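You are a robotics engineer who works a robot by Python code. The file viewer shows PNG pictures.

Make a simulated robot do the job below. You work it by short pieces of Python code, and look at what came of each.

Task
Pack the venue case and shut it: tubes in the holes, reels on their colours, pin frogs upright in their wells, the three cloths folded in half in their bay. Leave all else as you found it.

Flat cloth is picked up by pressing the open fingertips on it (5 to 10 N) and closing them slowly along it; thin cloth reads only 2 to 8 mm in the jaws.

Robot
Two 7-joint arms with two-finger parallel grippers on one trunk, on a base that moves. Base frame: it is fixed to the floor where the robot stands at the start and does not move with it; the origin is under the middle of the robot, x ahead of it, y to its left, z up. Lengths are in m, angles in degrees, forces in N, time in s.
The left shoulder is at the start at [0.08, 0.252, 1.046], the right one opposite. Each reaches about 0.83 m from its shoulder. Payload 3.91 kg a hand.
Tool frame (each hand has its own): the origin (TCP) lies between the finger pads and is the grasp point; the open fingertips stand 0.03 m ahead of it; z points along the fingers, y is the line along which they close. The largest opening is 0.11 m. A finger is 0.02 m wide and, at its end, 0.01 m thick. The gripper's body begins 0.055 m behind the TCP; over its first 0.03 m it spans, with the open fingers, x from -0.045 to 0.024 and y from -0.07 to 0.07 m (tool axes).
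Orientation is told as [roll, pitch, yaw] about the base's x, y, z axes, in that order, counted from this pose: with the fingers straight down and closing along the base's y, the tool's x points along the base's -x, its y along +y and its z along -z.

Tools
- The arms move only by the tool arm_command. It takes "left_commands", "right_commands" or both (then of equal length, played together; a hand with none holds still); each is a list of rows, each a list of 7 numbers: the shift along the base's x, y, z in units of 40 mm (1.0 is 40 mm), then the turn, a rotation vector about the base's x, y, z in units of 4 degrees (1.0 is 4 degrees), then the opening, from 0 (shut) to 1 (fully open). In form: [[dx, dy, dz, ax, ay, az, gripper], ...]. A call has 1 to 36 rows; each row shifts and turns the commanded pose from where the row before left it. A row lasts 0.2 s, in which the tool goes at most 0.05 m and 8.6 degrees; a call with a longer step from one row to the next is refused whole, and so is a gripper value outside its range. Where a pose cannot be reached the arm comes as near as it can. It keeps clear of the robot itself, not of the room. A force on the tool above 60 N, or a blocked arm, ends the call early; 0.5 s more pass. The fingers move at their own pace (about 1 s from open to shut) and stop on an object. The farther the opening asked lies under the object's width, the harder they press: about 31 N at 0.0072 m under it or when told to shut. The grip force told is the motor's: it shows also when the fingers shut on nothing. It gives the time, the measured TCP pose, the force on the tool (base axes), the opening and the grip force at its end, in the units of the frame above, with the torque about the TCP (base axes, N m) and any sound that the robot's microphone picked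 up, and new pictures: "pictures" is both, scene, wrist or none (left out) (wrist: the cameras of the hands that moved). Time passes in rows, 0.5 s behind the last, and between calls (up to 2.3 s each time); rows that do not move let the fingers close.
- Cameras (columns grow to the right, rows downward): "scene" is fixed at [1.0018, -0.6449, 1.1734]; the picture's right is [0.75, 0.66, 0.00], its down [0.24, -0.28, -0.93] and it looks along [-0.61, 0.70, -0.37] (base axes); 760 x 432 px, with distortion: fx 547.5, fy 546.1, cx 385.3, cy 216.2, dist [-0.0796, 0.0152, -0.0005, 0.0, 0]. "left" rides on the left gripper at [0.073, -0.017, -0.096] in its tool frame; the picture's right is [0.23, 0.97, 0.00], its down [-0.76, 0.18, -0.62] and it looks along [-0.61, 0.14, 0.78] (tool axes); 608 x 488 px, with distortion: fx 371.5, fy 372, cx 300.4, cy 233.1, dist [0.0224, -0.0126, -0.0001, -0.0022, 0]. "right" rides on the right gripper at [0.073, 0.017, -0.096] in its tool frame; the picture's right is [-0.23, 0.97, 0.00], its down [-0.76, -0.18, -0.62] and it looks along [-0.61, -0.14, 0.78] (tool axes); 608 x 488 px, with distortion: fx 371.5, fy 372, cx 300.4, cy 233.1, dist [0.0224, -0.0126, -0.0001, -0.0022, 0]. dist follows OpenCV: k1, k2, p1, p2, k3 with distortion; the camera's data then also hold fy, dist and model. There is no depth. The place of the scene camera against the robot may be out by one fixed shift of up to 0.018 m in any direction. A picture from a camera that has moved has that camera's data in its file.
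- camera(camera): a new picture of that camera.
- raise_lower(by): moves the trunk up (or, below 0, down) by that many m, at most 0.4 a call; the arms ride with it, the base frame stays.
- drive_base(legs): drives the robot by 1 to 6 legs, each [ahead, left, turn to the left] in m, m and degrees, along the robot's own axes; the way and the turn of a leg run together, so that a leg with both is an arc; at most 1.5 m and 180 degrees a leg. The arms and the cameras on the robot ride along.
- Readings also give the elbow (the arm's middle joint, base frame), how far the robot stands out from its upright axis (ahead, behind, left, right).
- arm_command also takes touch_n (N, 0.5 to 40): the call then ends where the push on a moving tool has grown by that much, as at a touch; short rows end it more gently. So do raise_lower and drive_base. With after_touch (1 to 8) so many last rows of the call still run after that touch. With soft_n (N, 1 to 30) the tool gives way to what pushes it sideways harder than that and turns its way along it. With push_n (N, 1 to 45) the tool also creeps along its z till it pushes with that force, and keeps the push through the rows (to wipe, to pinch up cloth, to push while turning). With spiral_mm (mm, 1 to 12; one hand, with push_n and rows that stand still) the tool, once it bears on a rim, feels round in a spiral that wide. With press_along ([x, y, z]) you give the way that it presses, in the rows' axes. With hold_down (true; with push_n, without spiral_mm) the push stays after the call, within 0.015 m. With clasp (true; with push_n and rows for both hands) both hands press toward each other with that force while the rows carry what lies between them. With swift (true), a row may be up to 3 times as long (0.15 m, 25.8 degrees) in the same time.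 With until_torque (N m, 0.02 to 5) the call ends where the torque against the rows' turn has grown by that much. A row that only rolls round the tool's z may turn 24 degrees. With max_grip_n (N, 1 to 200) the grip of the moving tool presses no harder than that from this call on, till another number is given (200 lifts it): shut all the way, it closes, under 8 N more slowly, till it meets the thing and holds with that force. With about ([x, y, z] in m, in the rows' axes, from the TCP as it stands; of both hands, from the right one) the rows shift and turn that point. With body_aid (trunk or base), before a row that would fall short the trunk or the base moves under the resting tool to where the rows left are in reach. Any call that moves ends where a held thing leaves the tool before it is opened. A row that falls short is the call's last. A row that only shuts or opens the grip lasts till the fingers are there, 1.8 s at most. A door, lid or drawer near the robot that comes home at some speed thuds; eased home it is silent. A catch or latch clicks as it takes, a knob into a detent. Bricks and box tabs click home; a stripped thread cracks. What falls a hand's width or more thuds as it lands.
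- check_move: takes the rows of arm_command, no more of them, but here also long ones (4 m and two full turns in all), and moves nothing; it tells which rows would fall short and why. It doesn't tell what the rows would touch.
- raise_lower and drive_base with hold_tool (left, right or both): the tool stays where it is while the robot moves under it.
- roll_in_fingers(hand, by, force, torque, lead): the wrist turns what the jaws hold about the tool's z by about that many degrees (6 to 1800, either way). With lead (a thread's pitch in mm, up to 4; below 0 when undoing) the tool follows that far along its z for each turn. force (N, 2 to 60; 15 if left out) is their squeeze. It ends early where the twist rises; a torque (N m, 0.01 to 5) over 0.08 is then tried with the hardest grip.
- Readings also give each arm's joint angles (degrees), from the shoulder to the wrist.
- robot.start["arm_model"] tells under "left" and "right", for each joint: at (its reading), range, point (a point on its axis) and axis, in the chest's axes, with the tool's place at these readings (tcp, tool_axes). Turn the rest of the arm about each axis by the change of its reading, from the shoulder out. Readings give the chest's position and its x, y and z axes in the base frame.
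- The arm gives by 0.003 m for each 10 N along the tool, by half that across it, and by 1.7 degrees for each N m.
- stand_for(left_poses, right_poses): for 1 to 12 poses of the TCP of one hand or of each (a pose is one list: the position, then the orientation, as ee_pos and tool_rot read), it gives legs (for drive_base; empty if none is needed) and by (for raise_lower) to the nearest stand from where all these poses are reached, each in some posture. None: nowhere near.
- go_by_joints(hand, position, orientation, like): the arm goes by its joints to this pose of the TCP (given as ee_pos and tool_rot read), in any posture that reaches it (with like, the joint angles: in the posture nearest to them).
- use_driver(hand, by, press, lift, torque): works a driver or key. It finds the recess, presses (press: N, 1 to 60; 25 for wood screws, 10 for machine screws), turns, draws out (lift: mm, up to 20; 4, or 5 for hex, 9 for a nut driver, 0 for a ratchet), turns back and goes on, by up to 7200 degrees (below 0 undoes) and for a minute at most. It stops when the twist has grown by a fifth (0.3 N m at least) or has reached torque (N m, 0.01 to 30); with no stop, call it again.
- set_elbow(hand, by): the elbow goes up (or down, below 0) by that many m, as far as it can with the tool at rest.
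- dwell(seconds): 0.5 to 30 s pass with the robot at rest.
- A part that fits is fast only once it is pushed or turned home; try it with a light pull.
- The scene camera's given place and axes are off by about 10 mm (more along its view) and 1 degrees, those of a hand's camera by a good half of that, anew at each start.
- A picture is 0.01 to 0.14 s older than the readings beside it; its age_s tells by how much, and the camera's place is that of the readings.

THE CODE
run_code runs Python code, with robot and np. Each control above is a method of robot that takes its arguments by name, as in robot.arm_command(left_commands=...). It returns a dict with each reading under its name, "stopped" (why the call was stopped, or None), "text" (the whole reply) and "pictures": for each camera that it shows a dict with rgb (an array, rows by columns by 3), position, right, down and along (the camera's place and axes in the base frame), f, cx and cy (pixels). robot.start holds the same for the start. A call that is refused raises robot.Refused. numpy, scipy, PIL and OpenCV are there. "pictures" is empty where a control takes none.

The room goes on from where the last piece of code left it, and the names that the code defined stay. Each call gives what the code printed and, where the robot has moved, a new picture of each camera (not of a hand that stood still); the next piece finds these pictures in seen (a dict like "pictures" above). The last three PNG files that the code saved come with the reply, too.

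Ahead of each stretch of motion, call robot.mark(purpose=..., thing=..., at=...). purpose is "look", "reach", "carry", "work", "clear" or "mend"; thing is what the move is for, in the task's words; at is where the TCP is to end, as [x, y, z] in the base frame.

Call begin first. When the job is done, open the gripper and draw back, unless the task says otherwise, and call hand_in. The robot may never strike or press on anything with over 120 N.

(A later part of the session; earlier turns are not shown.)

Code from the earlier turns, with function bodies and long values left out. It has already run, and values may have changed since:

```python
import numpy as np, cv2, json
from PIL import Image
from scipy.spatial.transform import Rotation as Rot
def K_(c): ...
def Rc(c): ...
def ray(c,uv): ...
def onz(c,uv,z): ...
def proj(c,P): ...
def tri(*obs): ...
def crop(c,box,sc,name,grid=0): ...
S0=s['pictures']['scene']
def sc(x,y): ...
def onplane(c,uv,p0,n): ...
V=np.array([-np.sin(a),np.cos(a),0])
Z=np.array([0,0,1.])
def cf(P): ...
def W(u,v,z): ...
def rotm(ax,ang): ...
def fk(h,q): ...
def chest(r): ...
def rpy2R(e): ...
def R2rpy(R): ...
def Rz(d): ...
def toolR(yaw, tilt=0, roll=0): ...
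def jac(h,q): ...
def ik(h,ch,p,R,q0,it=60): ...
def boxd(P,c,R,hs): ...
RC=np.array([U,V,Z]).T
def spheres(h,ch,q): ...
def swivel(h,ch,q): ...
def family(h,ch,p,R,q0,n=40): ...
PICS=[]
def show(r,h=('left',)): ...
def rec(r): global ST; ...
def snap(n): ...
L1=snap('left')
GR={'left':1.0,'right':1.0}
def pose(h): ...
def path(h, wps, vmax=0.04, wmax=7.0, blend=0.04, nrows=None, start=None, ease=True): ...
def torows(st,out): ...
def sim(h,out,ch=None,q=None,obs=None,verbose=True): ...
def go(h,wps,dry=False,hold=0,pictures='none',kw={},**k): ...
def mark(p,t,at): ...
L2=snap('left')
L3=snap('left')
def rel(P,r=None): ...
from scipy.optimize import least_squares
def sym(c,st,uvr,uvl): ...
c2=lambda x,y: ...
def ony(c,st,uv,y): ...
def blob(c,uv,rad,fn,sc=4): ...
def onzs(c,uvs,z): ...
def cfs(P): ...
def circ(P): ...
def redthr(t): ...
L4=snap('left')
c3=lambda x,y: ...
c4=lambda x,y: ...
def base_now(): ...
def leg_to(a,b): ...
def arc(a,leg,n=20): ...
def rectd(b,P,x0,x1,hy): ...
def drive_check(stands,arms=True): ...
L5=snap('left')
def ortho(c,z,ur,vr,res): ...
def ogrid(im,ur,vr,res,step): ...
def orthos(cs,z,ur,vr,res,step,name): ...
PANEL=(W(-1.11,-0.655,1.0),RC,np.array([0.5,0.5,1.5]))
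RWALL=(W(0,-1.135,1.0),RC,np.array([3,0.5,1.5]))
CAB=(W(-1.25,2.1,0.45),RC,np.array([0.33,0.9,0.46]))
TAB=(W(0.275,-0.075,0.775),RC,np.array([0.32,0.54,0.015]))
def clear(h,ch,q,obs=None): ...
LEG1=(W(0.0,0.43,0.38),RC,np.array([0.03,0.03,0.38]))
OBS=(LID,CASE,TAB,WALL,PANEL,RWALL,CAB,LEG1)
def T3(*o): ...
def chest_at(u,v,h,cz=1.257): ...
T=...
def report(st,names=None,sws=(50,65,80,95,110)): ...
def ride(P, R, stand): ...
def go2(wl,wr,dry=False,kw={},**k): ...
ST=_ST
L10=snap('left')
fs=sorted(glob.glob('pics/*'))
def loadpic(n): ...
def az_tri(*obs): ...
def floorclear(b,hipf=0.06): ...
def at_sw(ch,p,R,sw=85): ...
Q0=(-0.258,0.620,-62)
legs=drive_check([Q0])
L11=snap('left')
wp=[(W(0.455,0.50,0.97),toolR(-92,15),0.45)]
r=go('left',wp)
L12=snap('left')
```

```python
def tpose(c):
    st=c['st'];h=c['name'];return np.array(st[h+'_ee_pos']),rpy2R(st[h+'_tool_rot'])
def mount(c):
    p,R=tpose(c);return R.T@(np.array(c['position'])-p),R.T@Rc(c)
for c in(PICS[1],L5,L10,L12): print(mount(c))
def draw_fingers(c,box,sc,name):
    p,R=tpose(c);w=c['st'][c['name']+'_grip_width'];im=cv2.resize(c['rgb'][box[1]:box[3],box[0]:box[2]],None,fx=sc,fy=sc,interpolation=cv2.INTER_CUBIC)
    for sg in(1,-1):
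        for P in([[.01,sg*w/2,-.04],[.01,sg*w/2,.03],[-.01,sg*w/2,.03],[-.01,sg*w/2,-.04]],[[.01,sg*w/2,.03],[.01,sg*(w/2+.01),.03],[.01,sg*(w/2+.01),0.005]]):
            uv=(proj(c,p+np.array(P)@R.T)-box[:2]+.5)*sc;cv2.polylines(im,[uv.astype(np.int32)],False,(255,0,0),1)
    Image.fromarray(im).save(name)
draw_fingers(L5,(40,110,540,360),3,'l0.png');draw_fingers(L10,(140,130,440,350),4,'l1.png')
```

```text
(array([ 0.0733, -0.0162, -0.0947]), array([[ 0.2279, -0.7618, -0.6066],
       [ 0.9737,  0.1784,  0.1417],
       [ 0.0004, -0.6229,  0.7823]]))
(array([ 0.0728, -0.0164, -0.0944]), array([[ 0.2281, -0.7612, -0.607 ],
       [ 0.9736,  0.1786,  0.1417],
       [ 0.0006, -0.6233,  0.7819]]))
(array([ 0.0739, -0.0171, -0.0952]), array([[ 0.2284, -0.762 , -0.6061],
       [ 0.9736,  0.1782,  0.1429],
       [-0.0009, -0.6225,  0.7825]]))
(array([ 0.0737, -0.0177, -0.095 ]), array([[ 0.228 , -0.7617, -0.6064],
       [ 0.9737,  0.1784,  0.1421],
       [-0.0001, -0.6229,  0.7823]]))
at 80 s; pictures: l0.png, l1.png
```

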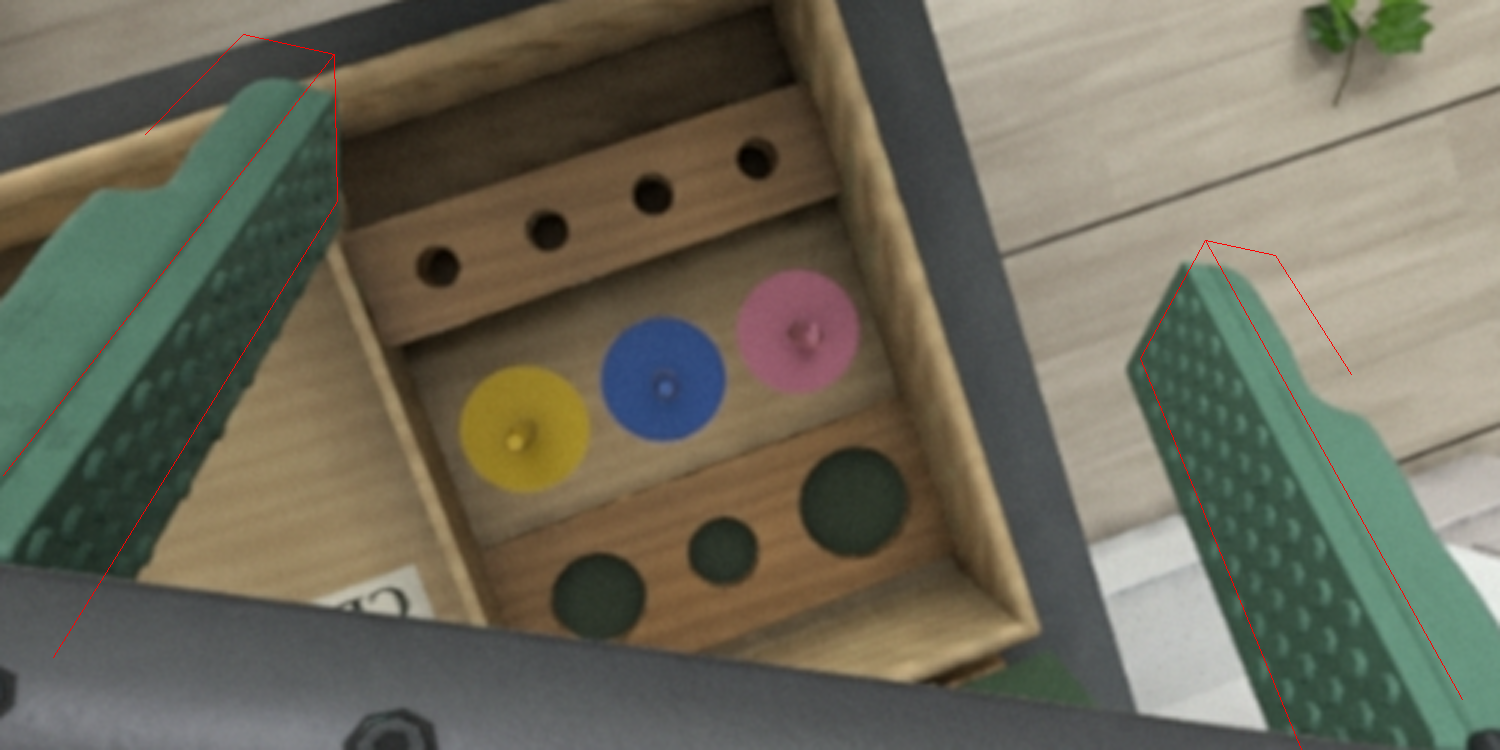

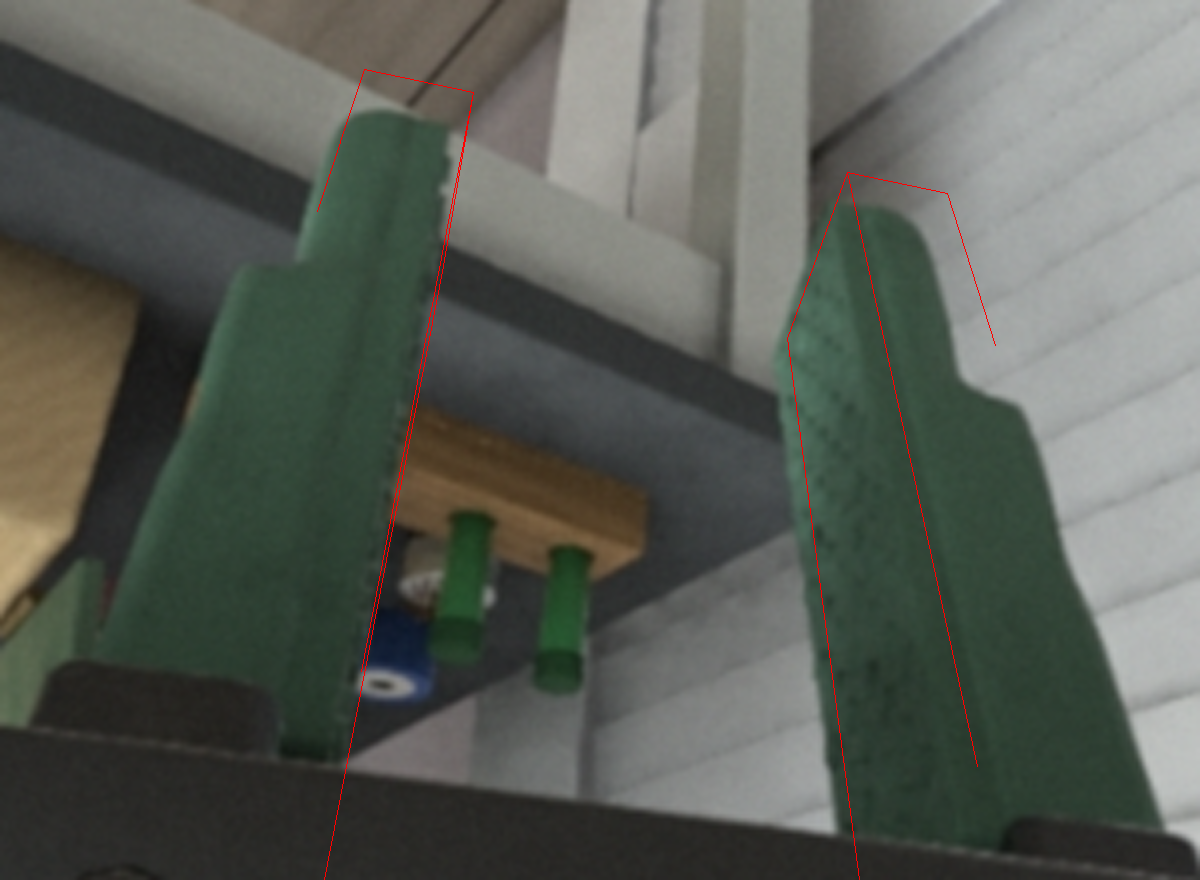

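```python
def ell_center(c,uv,rad,fn,z):
    P=cfs(onzs(c,blob(c,uv,rad,fn),z));m,d,e=circ(P)
    for _ in range(3):
        rr=np.linalg.norm(P[:,:2]-m,axis=1);k=np.abs(rr-d/2)<max(1.5*np.std(rr),2e-4);m,d,e=circ(P[k])
    return proj(c,W(m[0],m[1],z))[0],m,d,e
L0=PICS[1]
dark=lambda t:(lambda im: im[...,0]<t)
well=lambda im:(im[...,0]-im[...,1])<12
pink=lambda im:(im[...,0]-im[...,1]>35)&(im[...,2]>im[...,1])
yel=lambda im:(im[...,1]-im[...,2]>70)
blue=lambda im:(im[...,2]>im[...,0]+15)&(im[...,2]>im[...,1]+15)
OBSV={}
def add(n,c,uv): OBSV.setdefault(n,[]).append((c,np.array(uv,float)))
for n,c,uv,rad,fn,z in[('h1',L0,(220,92),16,dark(100),.832),('h2',L0,(157,87),20,dark(108),.832),('h3',L0,(92,82),20,dark(108),.832),('h4',L0,(26,76),20,dark(108),.832),('h1',L1,(131,81),18,dark(105),.832),('h2',L1,(66,81),20,dark(108),.832),
  ('h1',L5,(292,162),11,dark(85),.832),('h2',L5,(257,174),11,dark(85),.832),('h3',L5,(222,186),11,dark(85),.832),('h4',L5,(186,198),11,dark(85),.832),
  ('pk',L0,(210,150),50,pink,.80),('pk',L5,(300,212),34,pink,.80),('ye',L5,(215,245),32,yel,.80),('bl',L5,(260,230),32,blue,.80),
  ('w1',L5,(324,277),24,well,.815),('w2',L5,(281,293),18,well,.815),('w3',L5,(239,308),20,well,.815)]:
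    p,m,d,e=ell_center(c,uv,rad,fn,z);print(n,p.round(2),m,round(d,4),round(e,5));add(n,c,p)
crop(L11,(200,180,360,320),7,'l0.png',10);crop(L12,(110,140,370,340),5,'l1.png',10);crop(L0,(130,190,270,270),8,'l2.png',10)
```

```text
h1 [220.53  91.94] [0.0838 0.3587] 0.0189 9e-05
h2 [156.94  86.75] [0.0838 0.3107] 0.0184 9e-05
h3 [92.18 81.47] [0.084  0.2631] 0.0184 9e-05
h4 [25.86 76.44] [0.0843 0.2153] 0.0184 9e-05
h1 [130.17  81.1 ] [0.0837 0.3577] 0.0187 0.00011
h2 [66.18 81.28] [0.0839 0.3099] 0.0183 7e-05
h1 [292.19 162.38] [0.0835 0.3616] 0.0195 0.00015
h2 [257.1  174.37] [0.0839 0.3134] 0.0182 0.00011
h3 [221.96 186.29] [0.0842 0.2661] 0.0183 0.00013
h4 [185.53 198.54] [0.0844 0.2184] 0.0181 0.00014
pk [225.77 164.3 ] [0.1632 0.3544] 0.0554 0.00283
pk [305.77 220.07] [0.1634 0.3583] 0.0565 0.00013
ye [214.93 252.74] [0.1642 0.2248] 0.0552 0.00012
bl [260.77 236.1 ] [0.1636 0.2913] 0.057 0.0001
w1 [324.5  276.84] [0.2458 0.3558] 0.0513 0.00021
w2 [280.61 293.32] [0.246  0.2907] 0.0311 0.00015
w3 [238.4  313.19] [0.2513 0.2279] 0.0486 0.00317
at 80 s; pictures: l0.png, l1.png, l2.png
```

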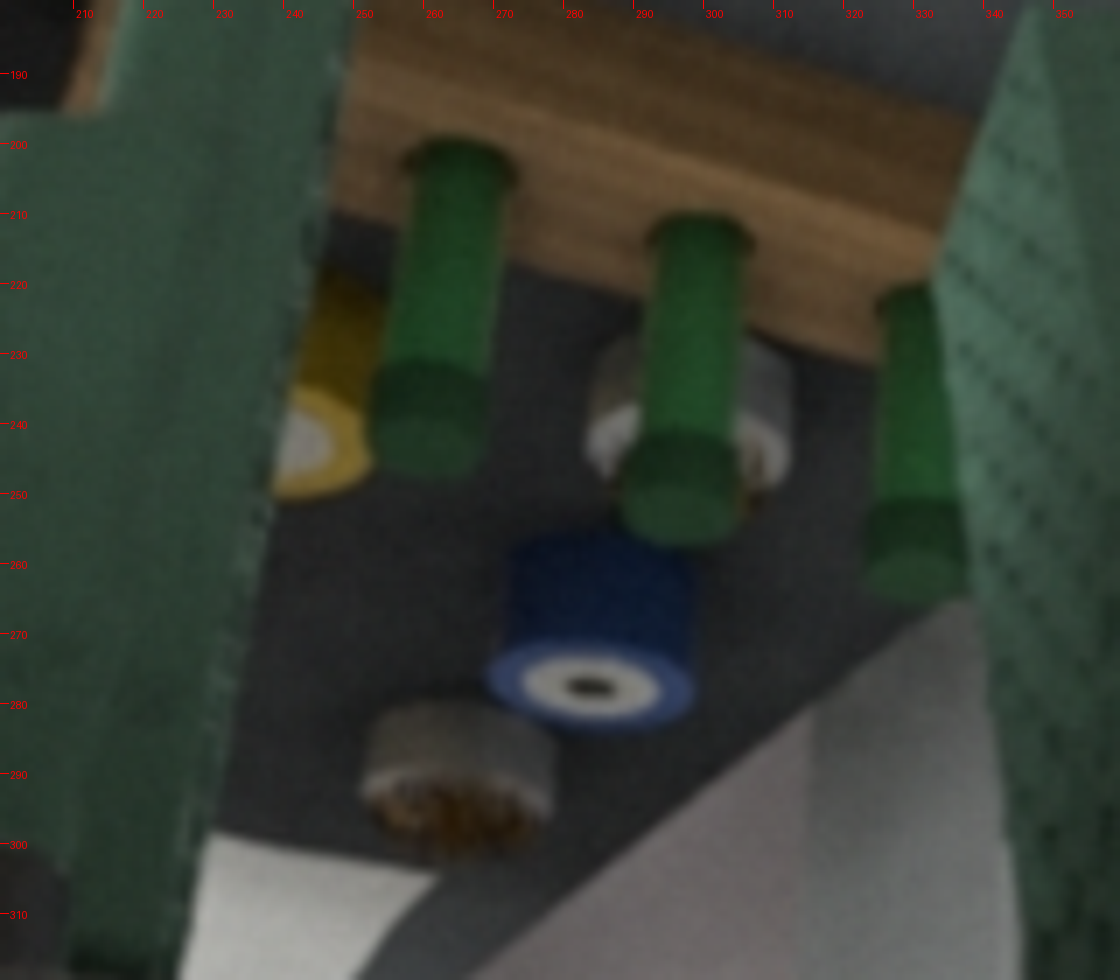

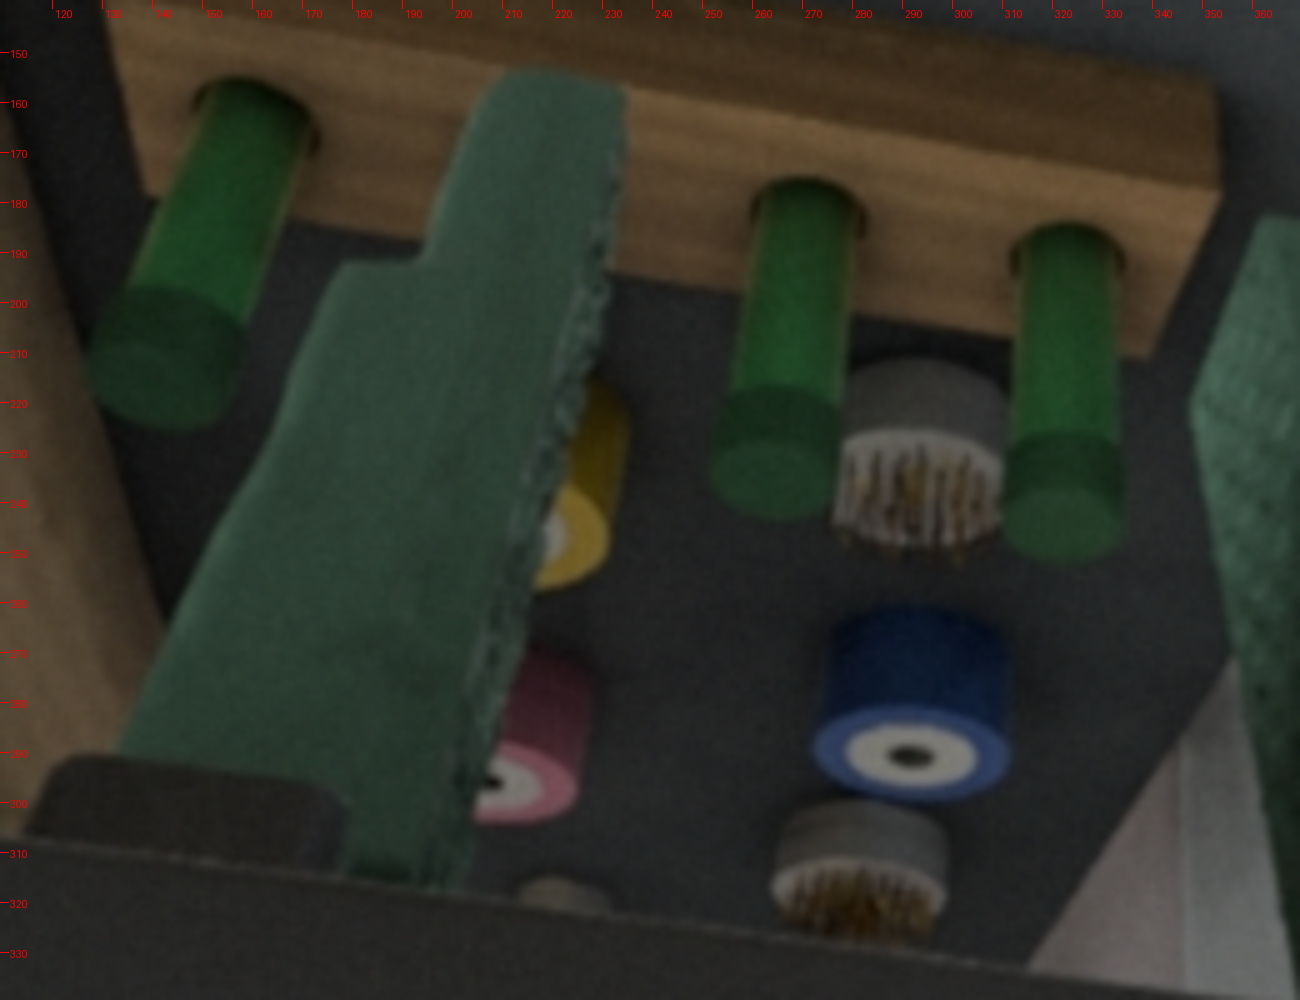

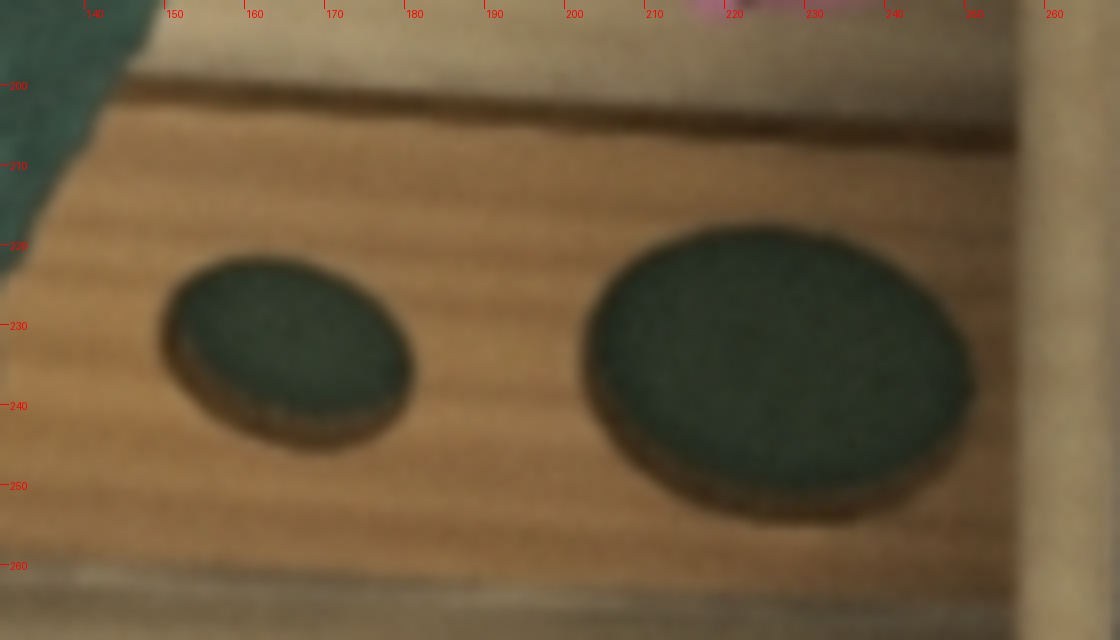

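```python
OBSV['w3']=[(L5,np.array([239.0,308.0]))]
add('w1',L0,(226.7,236.3));add('w2',L0,(165.4,233.6))
add('t3',L11,(296.6,252.8));add('t4',L11,(330.3,261.5));add('t2',L11,(260.0,243.3))
add('t3',L12,(264.5,234.5));add('t4',L12,(322.3,243.7));add('t1',L12,(141.8,215.3))
add('t3',L10,(253.3,290.5));add('t4',L10,(279.0,297.7))
add('br',L10,(235.0,300.6));add('br',L11,(284.0,277.7));add('br',L12,(291.7,290.6))
add('rackc',L12,(353.7,177.8));add('rackc',L10,(300.3,267.5))
add('tabc',L12,(461.5,109));add('tabc',L11,(428,190))
add('ivB',L0,(564.5,55.5));add('ivB',L2,(227,74));add('ivB',L3,(397,326));add('ivB',L5,(485,144));add('ivB',L4,(375,309))
add('cc',L5,(385.5,320));add('cc',L12,(41.5,192))
FING=[(0.11,1,-1,(150.5,141.2)),(0.11,-1,-1,(153.8,184.5)),(0.11,1,1,(434.8,197.5)),(0.11,-1,1,(414.8,233.5)),(0.036,1,-1,(252,160.8)),(0.036,1,1,(347.8,181.3)),(0.036,-1,1,(333.5,218.3)),(0.049,1,-1,(235,157.5)),(0.049,1,1,(361,183)),(0.049,-1,1,(347.5,220.5))]
M0p=np.mean([mount(c)[0] for c in PICS if c['name']=='left'],axis=0);M0R=Rot.from_matrix([mount(c)[1] for c in PICS if c['name']=='left']).mean().as_matrix();print(M0p)
def corr(c,x,dp=None):
    R=Rc(c);p=np.array(c['position'])+R@x[:3];R=R@Rot.from_rotvec(x[3:6]).as_matrix()
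    if dp is not None: p=p+dp[:3];R=Rot.from_rotvec(dp[3:]).as_matrix()@R
    return dict(c,position=p,right=R[:,0],down=R[:,1],along=R[:,2])
def toolcam(x): return corr(dict(L0,position=M0p,right=M0R[:,0],down=M0R[:,1],along=M0R[:,2]),x)
def BA(skip=()):
    names=[n for n in OBSV if len(OBSV[n])>1 and n not in skip];views=[]
    for n in names:
        for c,_ in OBSV[n]:
            if not any(c is v for v in views):views.append(c)
    P0=np.array([tri(*OBSV[n])[0] for n in names]);nv=len(views)
    def f(x):
        res=[x[:3]/0.004,x[3:6]/0.009,[(x[6]-0.0095)/0.001,(x[7]-0.03)/0.0007,x[8]/0.0005]];dp=x[9:9+6*nv].reshape(-1,6);P=x[9+6*nv:].reshape(-1,3)
        res+=[dp[:,:3].ravel()/0.0012,dp[:,3:].ravel()/0.0025];cs=[corr(v,x,dp[i]) for i,v in enumerate(views)]
        for k,n in enumerate(names):
            for c,uv in OBSV[n]:
                i=[j for j,v in enumerate(views) if v is c][0];res.append((proj(cs[i],P[k])[0]-uv)/(0.3 if n[0]=='h' else 0.7))
        tc=toolcam(x)
        for w,sx,sy,uv in FING: res.append((proj(tc,[sx*x[6],sy*(w/2+x[8]),x[7]])[0]-uv)/1.0)
        return np.concatenate(res)
    x0=np.r_[np.zeros(6),0.0095,0.03,0,np.zeros(6*nv),P0.ravel()];z=least_squares(f,x0,loss='soft_l1',x_scale=0.001)
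    cov=np.linalg.inv(z.jac.T@z.jac);sd=np.sqrt(np.diag(cov))
    print('mount',z.x[:3],np.degrees(z.x[3:6]),'sd',sd[:3],np.degrees(sd[3:6]),'pad',z.x[6:9],'cost',z.cost);print('finger res',z.fun[-2*len(FING):].round(1))
    P=z.x[9+6*nv:].reshape(-1,3)
    for k,n in enumerate(names): print(n,cf(P[k]),sd[9+6*nv+3*k:12+6*nv+3*k].round(4))
    print(z.x[9:9+6*nv].reshape(-1,6))
    return z.x[:6],dict(zip(names,P))
XL,PT=BA();print('cam in tool',toolcam(XL)['position'])
```

```text
[ 0.0727 -0.0166 -0.0949]
mount [ 0.0017 -0.003  -0.0044] [-0.0664 -0.082   0.4294] sd [0.0005 0.0006 0.0012] [0.1593 0.1557 0.1624] pad [0.0094 0.03   0.0005] cost 13.516309049918487
finger res [ 0.1 -0.5 -2.   0.2 -0.7  0.   0.2 -0.4  0.7  0.5 -1.2 -1.2 -0.2 -0.1  0.4  0.3  1.4  0.3  0.5  0.4]
h1 [0.0796 0.3603 0.8317] [0.0013 0.0011 0.0029]
h2 [0.0797 0.3118 0.8307] [0.0013 0.0012 0.0028]
h3 [0.0794 0.2638 0.8309] [0.0014 0.0014 0.0028]
h4 [0.0793 0.2156 0.8307] [0.0015 0.0016 0.0028]
pk [0.1598 0.3557 0.7995] [0.0018 0.0013 0.0037]
w1 [0.2449 0.3535 0.8068] [0.0022 0.0014 0.0036]
w2 [0.2447 0.2872 0.8074] [0.0023 0.0015 0.0035]
t3 [0.4465 0.3704 0.8741] [0.0016 0.0039 0.003 ]
t4 [0.493  0.3659 0.8712] [0.0025 0.0047 0.0035]
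br [0.4937 0.1908 0.8229] [0.0034 0.008  0.0047]
rackc [0.5112 0.3949 0.8221] [0.0026 0.0041 0.0043]
tabc [0.5794 0.4538 0.7903] [0.0039 0.0032 0.005 ]
ivB [ 0.1929  1.2085 -0.0263] [0.0032 0.0135 0.0225]
cc [0.3032 0.3985 0.888 ] [0.0012 0.0014 0.0018]
[[ 0.0001  0.0001  0.0003  0.001  -0.0011  0.0001]
 [ 0.0006  0.0009  0.      0.0009 -0.0008  0.0003]
 [-0.0003 -0.0013 -0.0002 -0.0057  0.0008 -0.0003]
 [-0.0003  0.0002 -0.0003  0.0003  0.0003 -0.    ]
 [-0.0002  0.0001 -0.0007  0.0004  0.0005 -0.0005]
 [ 0.0003 -0.0002  0.0013 -0.0013 -0.0015  0.0003]
 [ 0.0001 -0.0002 -0.0001 -0.0016 -0.0004 -0.0002]
 [ 0.0001  0.0001  0.      0.0005 -0.0004 -0.0001]
 [-0.0003  0.0001  0.      0.0005  0.002   0.0008]]
cam in tool [ 0.0781 -0.016  -0.0964]
at 80 s; pictures: none, as the robot has not moved
```

```python
# a mean of the scene pictures lowers the grain
SM=dict(S0,name='scene');SM['rgb']=np.mean([np.array(Image.open(f).convert('RGB')) for f in fs if f.endswith('scene.png')],axis=0).astype(np.uint8)
crop(SM,(600,210,760,432),6,'s1.png',10);crop(SM,(390,200,560,300),7,'s2.png',10)
```

```text
at 80 s; pictures: s1.png, s2.png
```

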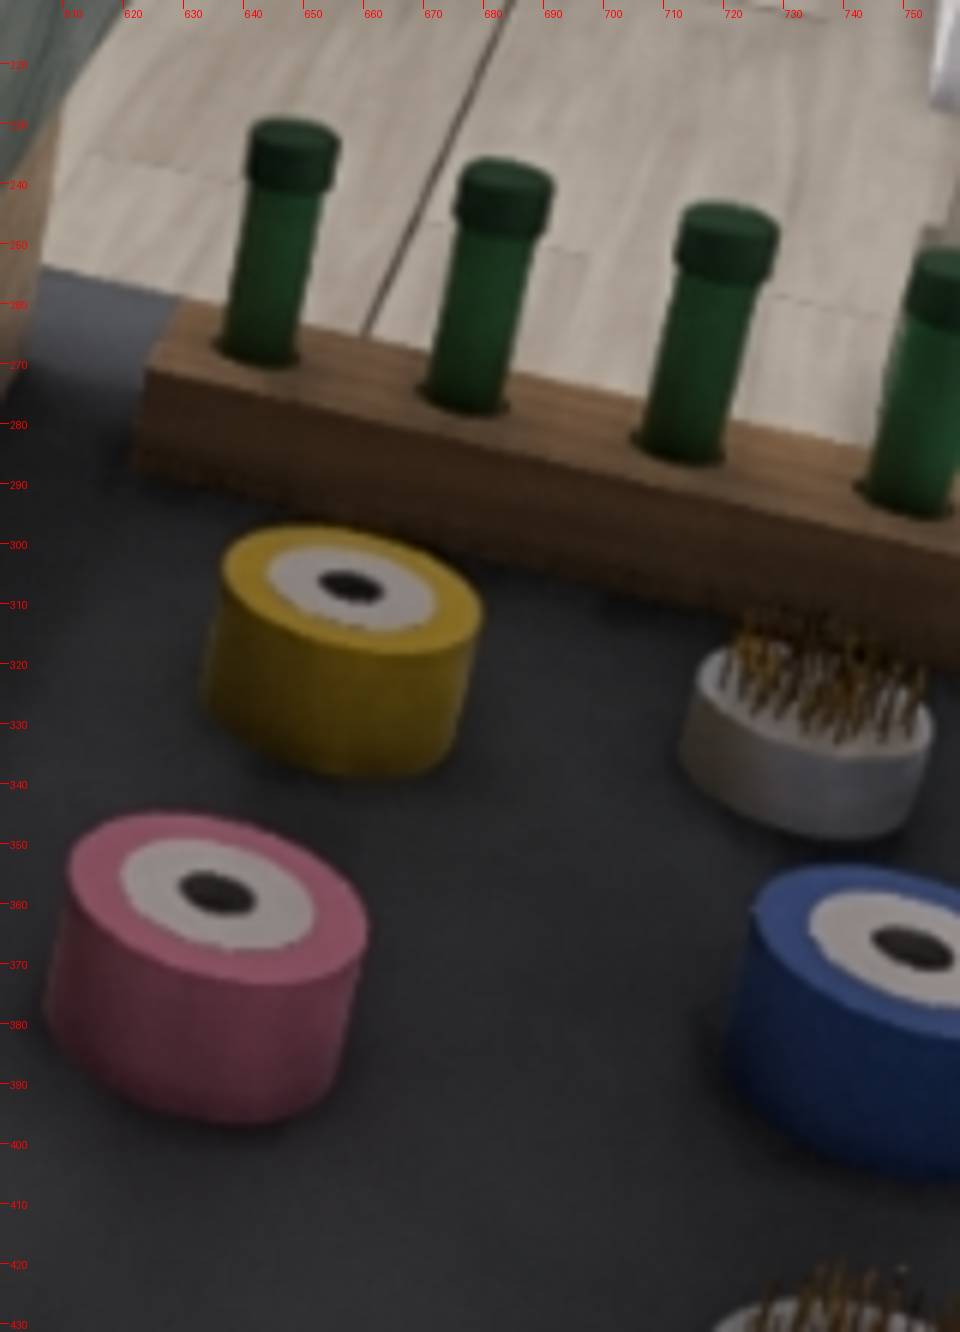

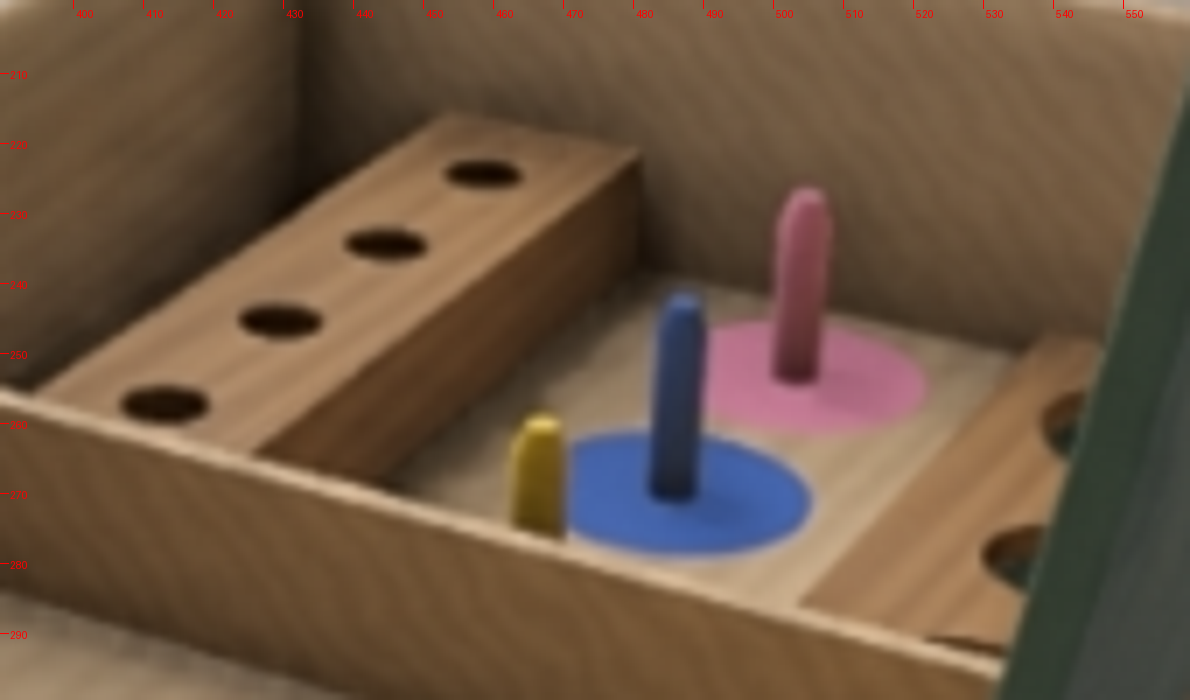

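```python
for n,uv in dict(h1=(458.6,224.3),h2=(444.7,234.4),h3=(429.5,245.3),h4=(413.0,257.3),pk=(503.2,252.9),bl=(485.7,269.8),t1=(648.6,232.0),t2=(684.0,238.8),t3=(721.0,246.4),br=(751.5,367.5),pr=(635.7,358.4),yr=(658,307.3),ptip=(505,227.3),btip=(487.3,242.3),ytip=(467,260),f1=(735.3,325.7)).items(): add(n,SM,uv)
add('pr',L12,(207,296));add('f1',L12,(293,237.5));add('ptip',L5,(310.5,220.5));add('btip',L5,(261.5,238.8));add('ytip',L5,(211.3,256.7));add('ptip',L0,(218.5,189.5));add('ytip',L0,(60,179))
def BA(skip=()):
    names=[n for n in OBSV if len(OBSV[n])>1 and n not in skip];views=[]
    for n in names:
        for c,_ in OBSV[n]:
            if not any(c is v for v in views):views.append(c)
    P0=np.array([tri(*OBSV[n])[0] for n in names]);nv=len(views);isS=np.array([v is SM for v in views])
    sp=np.where(isS,0.012,0.0012)[:,None];sr=np.where(isS,0.015,0.0025)[:,None]
    def f(x):
        res=[x[:3]/0.004,x[3:6]/0.009,[(x[6]-0.0095)/0.001,(x[7]-0.03)/0.0007,x[8]/0.0005]];dp=x[9:9+6*nv].reshape(-1,6);P=x[9+6*nv:].reshape(-1,3)
        res+=[(dp[:,:3]/sp).ravel(),(dp[:,3:]/sr).ravel()];cs=[corr(v,x*(v is not SM),dp[i]) for i,v in enumerate(views)]
        for k,n in enumerate(names):
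            for c,uv in OBSV[n]:
                i=[j for j,v in enumerate(views) if v is c][0];res.append((proj(cs[i],P[k])[0]-uv)/(0.3 if n[0]=='h' else 0.6))
        tc=toolcam(x)
        for w,sx,sy,uv in FING: res.append((proj(tc,[sx*x[6],sy*(w/2+x[8]),x[7]])[0]-uv)/1.0)
        return np.concatenate(res)
    x0=np.r_[np.zeros(6),0.0095,0.03,0,np.zeros(6*nv),P0.ravel()];z=least_squares(f,x0,loss='soft_l1',x_scale=0.001)
    cov=np.linalg.inv(z.jac.T@z.jac);sd=np.sqrt(np.diag(cov))
    print('mount',z.x[:3],np.degrees(z.x[3:6]),'sd',sd[:3],np.degrees(sd[3:6]),'pad',z.x[6:9],'cost',z.cost,len(z.fun)-len(x0))
    P=z.x[9+6*nv:].reshape(-1,3)
    for k,n in enumerate(names): print(n,cf(P[k]),sd[9+6*nv+3*k:12+6*nv+3*k].round(4))
    dp=z.x[9:9+6*nv].reshape(-1,6);print(dp)
    return z.x[:6],dict(zip(names,P)),dp[isS][0]
XL,PT,XS=BA();print('cam in tool',toolcam(XL)['position'])
def fix(c): return corr(c,np.zeros(6),XS) if c['name']=='scene' else corr(c,XL) if c['name']=='left' else corr(c,XR)
XR=np.zeros(6)
SF=fix(SM)
for uv in [(1315,872),(1455,430),(1592,0),(1295,865),(1560,0)]: print('lid near edge',cf(onplane(SF,sc(*uv),W(0,0.003,0),V)))
print('case',[cf(onz(SF,sc(*uv),z)) for uv,z in[((676,840),.79),((1262,1082),.79),((660,668),.888),((1278,878),.888),((1082,448),.888)]])
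```

```text
mount [ 0.0017 -0.003  -0.0046] [-0.0644 -0.0755  0.4586] sd [0.0004 0.0006 0.0012] [0.1517 0.145  0.1529] pad [0.0095 0.03   0.0005] cost 18.77710353759234 76
h1 [0.0793 0.3602 0.8321] [0.0011 0.001  0.0022]
h2 [0.0792 0.3118 0.8316] [0.0012 0.0011 0.0022]
h3 [0.0789 0.2639 0.8315] [0.0013 0.0013 0.0022]
h4 [0.0789 0.2158 0.8314] [0.0014 0.0014 0.0022]
pk [0.1587 0.3558 0.8021] [0.0013 0.0012 0.0023]
bl [0.159  0.2885 0.8023] [0.0014 0.0014 0.0022]
w1 [0.2443 0.3533 0.8073] [0.0018 0.0013 0.0031]
w2 [0.244  0.2871 0.8079] [0.0019 0.0014 0.003 ]
t3 [0.4464 0.3721 0.8754] [0.0012 0.002  0.0019]
t4 [0.4929 0.3669 0.872 ] [0.002  0.0034 0.0027]
t2 [0.4017 0.3724 0.876 ] [0.0013 0.0022 0.0019]
t1 [0.3568 0.3731 0.8757] [0.0011 0.0018 0.0018]
br [0.4946 0.1885 0.8219] [0.0016 0.0023 0.0022]
rackc [0.5111 0.3959 0.8231] [0.0022 0.0033 0.0036]
tabc [0.5792 0.4543 0.7911] [0.0032 0.0026 0.0041]
ivB [ 0.1927  1.208  -0.0255] [0.003  0.0126 0.0208]
cc [0.303  0.3983 0.8878] [0.0011 0.0013 0.0017]
pr [0.3885 0.1436 0.8223] [0.0016 0.0025 0.0022]
ptip [0.1589 0.3557 0.8463] [0.0013 0.0011 0.0022]
btip [0.1587 0.2884 0.8459] [0.0013 0.0014 0.0022]
ytip [0.1585 0.2217 0.8452] [0.0014 0.0014 0.0021]
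f1 [0.4785 0.2877 0.8126] [0.0015 0.002  0.0021]
[[ 0.     -0.0001  0.0003  0.0009 -0.0012  0.0001]
 [ 0.0005  0.0007  0.0002  0.0006 -0.0007  0.0002]
 [-0.0004 -0.0013 -0.0004 -0.0058  0.0014 -0.0007]
 [-0.0034  0.0154 -0.0125  0.002   0.0102  0.0037]
 [-0.0001  0.0003 -0.0002  0.0001  0.0001  0.0002]
 [-0.0002  0.0002 -0.0007  0.0002  0.0002 -0.0004]
 [ 0.0004 -0.0001  0.0017 -0.0012 -0.0018  0.0005]
 [ 0.0001 -0.0002 -0.0001 -0.0016 -0.0005 -0.0003]
 [ 0.0001  0.0001  0.      0.0005 -0.0003 -0.0001]
 [-0.0003  0.0001 -0.      0.0004  0.0023  0.0009]]
cam in tool [ 0.0781 -0.0161 -0.0966]
lid near edge [0.313  0.003  0.8909]
lid near edge [0.3398 0.003  1.0505]
lid near edge [0.3614 0.003  1.1665]
lid near edge [0.3058 0.003  0.8912]
lid near edge [0.3537 0.003  1.1664]
case [array([0.0015, 0.0081, 0.79  ]), array([0.3011, 0.007 , 0.79  ]), array([0.0099, 0.0013, 0.888 ]), array([ 0.3023, -0.0028,  0.888 ]), array([0.0116, 0.3945, 0.888 ])]
at 80 s; pictures: none, as the robot has not moved
```

```python
LID=(W(0.3345,0.2,1.036),RC@rotm([0,1,0],np.radians(10)),np.array([0.004,0.2,0.151]))
WALL=(W(1.085,0.62,1.0),RC,np.array([0.5,0.4,1.5]));WALL2=(W(1.15,0,1.0),RC,np.array([0.5,3,1.5]))
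def bx(u0,u1,v0,v1,z0,z1): return (W((u0+u1)/2,(v0+v1)/2,(z0+z1)/2),RC,np.array([u1-u0,v1-v0,z1-z0])/2)
CW=[bx(0.002,0.010,0.002,0.398,0.79,0.887),bx(0.295,0.303,0.002,0.398,0.79,0.887),bx(0.002,0.303,0.002,0.010,0.79,0.887),bx(0.002,0.303,0.390,0.398,0.79,0.887)]
def boxpts(x,y,z,d=0.012):
    g=[np.linspace(a,b,max(2,int(abs(b-a)/d)+2)) for a,b in(x,y,z)];P=np.array(np.meshgrid(*g,indexing='ij')).reshape(3,-1).T
    e=sum(((P[:,i]==g[i][0])|(P[:,i]==g[i][-1])).astype(int) for i in range(3));return P[e>=2]
def handpts(h,w):
    P=[boxpts((-0.025,0.025),(-0.071,0.071),(-0.11,-0.055)),boxpts((-0.046,-0.02),(-0.03,0.03),(-0.11,-0.055))]
    for sg in(1,-1): P+=[boxpts((-0.01,0.01),(sg*w/2,sg*(w/2+0.0105)),(0.006,0.03),0.006),boxpts((-0.01,0.01),(sg*w/2,sg*(w/2+0.017)),(-0.055,0.007),0.006)]
    return np.vstack(P)
def spheres(h,ch,q,w=None):
    cp,cR=ch;pts,axs,t,R=fk(h,q);P=pts@cR.T+cp;t=cR@t+cp;R=cR@R;S=[]
    for a in np.linspace(0,1,8): S.append((*(P[1]+a*(P[3]-P[1])),0.055 if a<1 else 0.06))
    wc=P[5];d=(P[4]-wc);d/=np.linalg.norm(d)
    for l,r in((0.27,0.047),(0.24,0.045),(0.21,0.042),(0.185,0.05),(0.16,0.055),(0.14,0.057),(0.12,0.058),(0.10,0.058),(0.08,0.056),(0.04,0.035),(0,0.046)): S.append((*(wc+l*d),r))
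    S.append((*(t+R@[0,0,-0.13]),0.04));S.append((*(t+R@[0.078,-0.016 if h=='left' else 0.016,-0.105]),0.025))
    H=handpts(h,(WID[h] if w is None else w))@R.T+t
    return np.vstack([np.array(S),np.c_[H,np.zeros(len(H))]])
WID={'left':0.04,'right':0.004}
def clear(h,ch,q,obs=None,w=None):
    S=spheres(h,ch,q,w);d=lambda o:float((boxd(S[:,:3],*o)-S[:,3]).min())
    return [min(d(x) for x in o) if isinstance(o,list) else d(o) for o in (obs or OBS)]
OBS=(LID,CW,TAB,[WALL,WALL2],[PANEL,RWALL,CAB,LEG1])
def sim(h,out,ch=None,q=None,obs=None,verbose=True):
    ch=ch or chest(ST);q=np.array(ST[h+'_joint angles']) if q is None else q;mins=[];oks=[]
    for p,R,g in out:
        q,ok=ik(h,ch,p,R,q);mins.append(clear(h,ch,q,obs,max(g*0.11,0.02)));oks.append(ok)
    if verbose: print('sim ok',all(oks),'lid,case,tab,wall,other',np.min(mins,axis=0).round(3),'at',np.argmin(mins,axis=0),'of',len(out),'q',q.round(),'sw %.0f'%swivel(h,ch,q))
    return q,np.array(mins),all(oks)
def simseq(h,segs,ch=None,q=None,st=None,**k):
    st=st or pose(h);g0=GR[h]
    for wp in segs:
        _,out=path(h,wp,start=st,**k);q=sim(h,out,ch=ch,q=q)[0];st=out[-1][:2];GR[h]=out[-1][2]
    GR[h]=g0;return q,st
TUBE={1:(0.3568,0.3731),2:(0.4017,0.3724),3:(0.4464,0.3721),4:(0.4915,0.3716)}
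HOLE={1:(0.0793,0.3602),2:(0.0792,0.3119),3:(0.079,0.2639),4:(0.0789,0.2158)}
TR={4:toolR(-60,20),3:toolR(-60,20),2:toolR(-130,20),1:toolR(-140,28)};HR={4:toolR(-75,20),3:toolR(-75,20),2:toolR(-90,20),1:toolR(-90,28)}
def carry_wp(i,j):
    u,v=TUBE[i];hu,hv=HOLE[j];t=20 if i>1 else 28
    return [(W(u,v,0.915),TR[i]),(W(u+(0.01 if i<3 else -0.02),v+0.075,0.98),TR[i]),(W(0.33,0.48,0.99),toolR(-90,t)),(W(0.20,0.455,0.99),toolR(-85,t)),(W(hu,hv+0.02,0.985),HR[j]),(W(hu,hv,0.922),HR[j])]
q=None;st=None
for i in(4,3,2,1):
    u,v=TUBE[i];hu,hv=HOLE[i];print('tube',i)
    pre=[(W(u,v+0.01,0.925),TR[i],0.32)]
    if i<4: pre=[(W(*HOLE[i+1],0.93),),(W(0.16,0.42,0.95),),(W(0.33,0.48,0.95),toolR(-90,20)),(W(u+(0.01 if i<3 else 0),v+0.07,0.94),TR[i])]+pre
    q,st=simseq('left',[pre,[(W(u,v,0.868),TR[i],0.32)],carry_wp(i,i),[(W(hu,hv,0.876),HR[i])]],q=q,st=st)
```

```text
tube 4
sim ok True lid,case,tab,wall,other [0.061 0.133 0.103 0.03  0.395] at [5 6 6 6 6] of 7 q [107.  72. -86.  80.  84. -65.  11.] sw 88
sim ok True lid,case,tab,wall,other [0.066 0.109 0.046 0.03  0.392] at [0 2 2 2 2] of 3 q [101.  68. -88.  76.  84. -58.  11.] sw 84
sim ok True lid,case,tab,wall,other [0.035 0.042 0.068 0.03  0.221] at [ 5 20  0  0 14] of 21 q [108.  34. -89. 110.  65. -80.  65.] sw 93
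sim ok True lid,case,tab,wall,other [0.05  0.032 0.054 0.255 0.181] at [2 2 2 0 2] of 3 q [103.  33. -92. 108.  59. -76.  65.] sw 93
tube 3
sim ok True lid,case,tab,wall,other [0.018 0.027 0.076 0.075 0.176] at [18  0  0 18  5] of 19 q [108.  75. -88.  91.  81. -66.  20.] sw 87
sim ok True lid,case,tab,wall,other [0.022 0.065 0.046 0.075 0.367] at [0 2 2 2 2] of 3 q [102.  71. -90.  87.  79. -58.  21.] sw 83
sim ok True lid,case,tab,wall,other [0.016 0.042 0.068 0.075 0.195] at [ 1 19  0  0 19] of 20 q [108.  40. -90. 121.  63. -81.  70.] sw 92
sim ok True lid,case,tab,wall,other [0.063 0.032 0.054 0.237 0.166] at [0 2 2 0 2] of 3 q [103.  39. -93. 119.  57. -78.  70.] sw 92
tube 2
sim ok True lid,case,tab,wall,other [0.028 0.027 0.075 0.085 0.172] at [19  0  0 17  4] of 20 q [109.  72. -89.  83. 106. -74. -60.] sw 87
sim ok True lid,case,tab,wall,other [0.028 0.061 0.046 0.09  0.349] at [1 2 2 2 2] of 3 q [103.  68. -91.  79. 106. -67. -63.] sw 83
sim ok True lid,case,tab,wall,other [0.025 0.041 0.067 0.084 0.159] at [ 0 20  0  3 20] of 21 q [108.  48. -92. 130.  65. -76.  56.] sw 91
sim ok True lid,case,tab,wall,other [0.089 0.032 0.054 0.217 0.124] at [2 2 2 0 2] of 3 q [103.  48. -95. 128.  58. -72.  57.] sw 90
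tube 1
sim ok True lid,case,tab,wall,other [-0.003  0.024  0.076  0.109  0.139] at [19 19  0 17  0] of 20 q [109.  74. -92.  89. 115. -71. -70.] sw 85
sim ok True lid,case,tab,wall,other [-0.002  0.018  0.047  0.114  0.304] at [0 0 2 2 2] of 3 q [104.  70. -94.  84. 115. -64. -74.] sw 81
sim ok False lid,case,tab,wall,other [0.001 0.018 0.068 0.108 0.14 ] at [ 0  0  0  3 20] of 21 q [106.  58. -94. 143.  53. -73.  62.] sw 90
sim ok True lid,case,tab,wall,other [0.127 0.011 0.055 0.204 0.098] at [2 2 2 0 2] of 3 q [100.  57. -98. 141.  43. -69.  63.] sw 89
at 80 s; pictures: none, as the robot has not moved
```

```python
WID['left']=0.035
u,v=TUBE[4]
mark('reach','tubes',W(u,v,0.868))
r=go('left',[(W(u-0.007,v+0.012,0.922),TR[4],0.32)]);c=L13=fix(snap('left'))
def overlay(c,items,box,scl,name,gain=1.0):
    im=cv2.resize(c['rgb'][box[1]:box[3],box[0]:box[2]],None,fx=scl,fy=scl,interpolation=cv2.INTER_CUBIC);im=np.clip(im.astype(float)*gain,0,255).astype(np.uint8)
    for P,col in items:
        uv=(proj(c,P)-box[:2]+.5)*scl-.5
        if len(uv)==1: cv2.drawMarker(im,tuple(np.round(uv[0]).astype(int)),col,cv2.MARKER_CROSS,9,1)
        else: cv2.polylines(im,[np.round(uv*16).astype(np.int32)],False,col,1,cv2.LINE_AA,4)
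    for x in range((box[0]//10+1)*10,box[2],10):
        X=int((x-box[0]+.5)*scl);cv2.line(im,(X,0),(X,6),(255,0,0),1)
        if x%20==0 or scl>=6: cv2.putText(im,str(x),(X-10,18),0,0.38,(255,0,0),1)
    for y in range((box[1]//10+1)*10,box[3],10):
        Y=int((y-box[1]+.5)*scl);cv2.line(im,(0,Y),(6,Y),(255,0,0),1)
        if y%20==0 or scl>=6: cv2.putText(im,str(y),(8,Y+4),0,0.38,(255,0,0),1)
    Image.fromarray(im).save(name)
def ring(P,d,ax=Z):
    a=np.linspace(0,2*np.pi,49);e1=np.cross(ax,V);e1/=np.linalg.norm(e1);e2=np.cross(ax,e1);return np.array(P)+d/2*(np.outer(np.cos(a),e1)+np.outer(np.sin(a),e2))
RED=(255,40,40);YEL=(255,255,0);CY=(0,255,255)
overlay(c,[(ring(W(*TUBE[i],0.8755),0.019),RED) for i in TUBE]+[(ring(W(*TUBE[i],0.822),0.018),YEL) for i in TUBE],(100,60,420,320),4,'l0.png',1.6)
```

```text
stopped None t 82.2
left case [0.4845 0.384  0.9221] rot [0.0, -20.1, -51.7] F [0.0, 0.2, 0.1] T [-0.02, 0.0, 0.01] w 0.035 g 0.0
   q [108.7, 72.6, -89.3, 82.0, 84.6, -64.2, 12.1] elbow [0.3254 0.7203 1.1339]
base [-0.2591  0.6193] -61.4 chest [0.2001, 0.228, 1.1576] out [0.58, 0.29, 0.62, 0.58]
  + left joints allow a turn about the tool's z of [180.0, -160.0]
  + stops so far 3
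at 82 s; pictures: scene, left, l0.png
```

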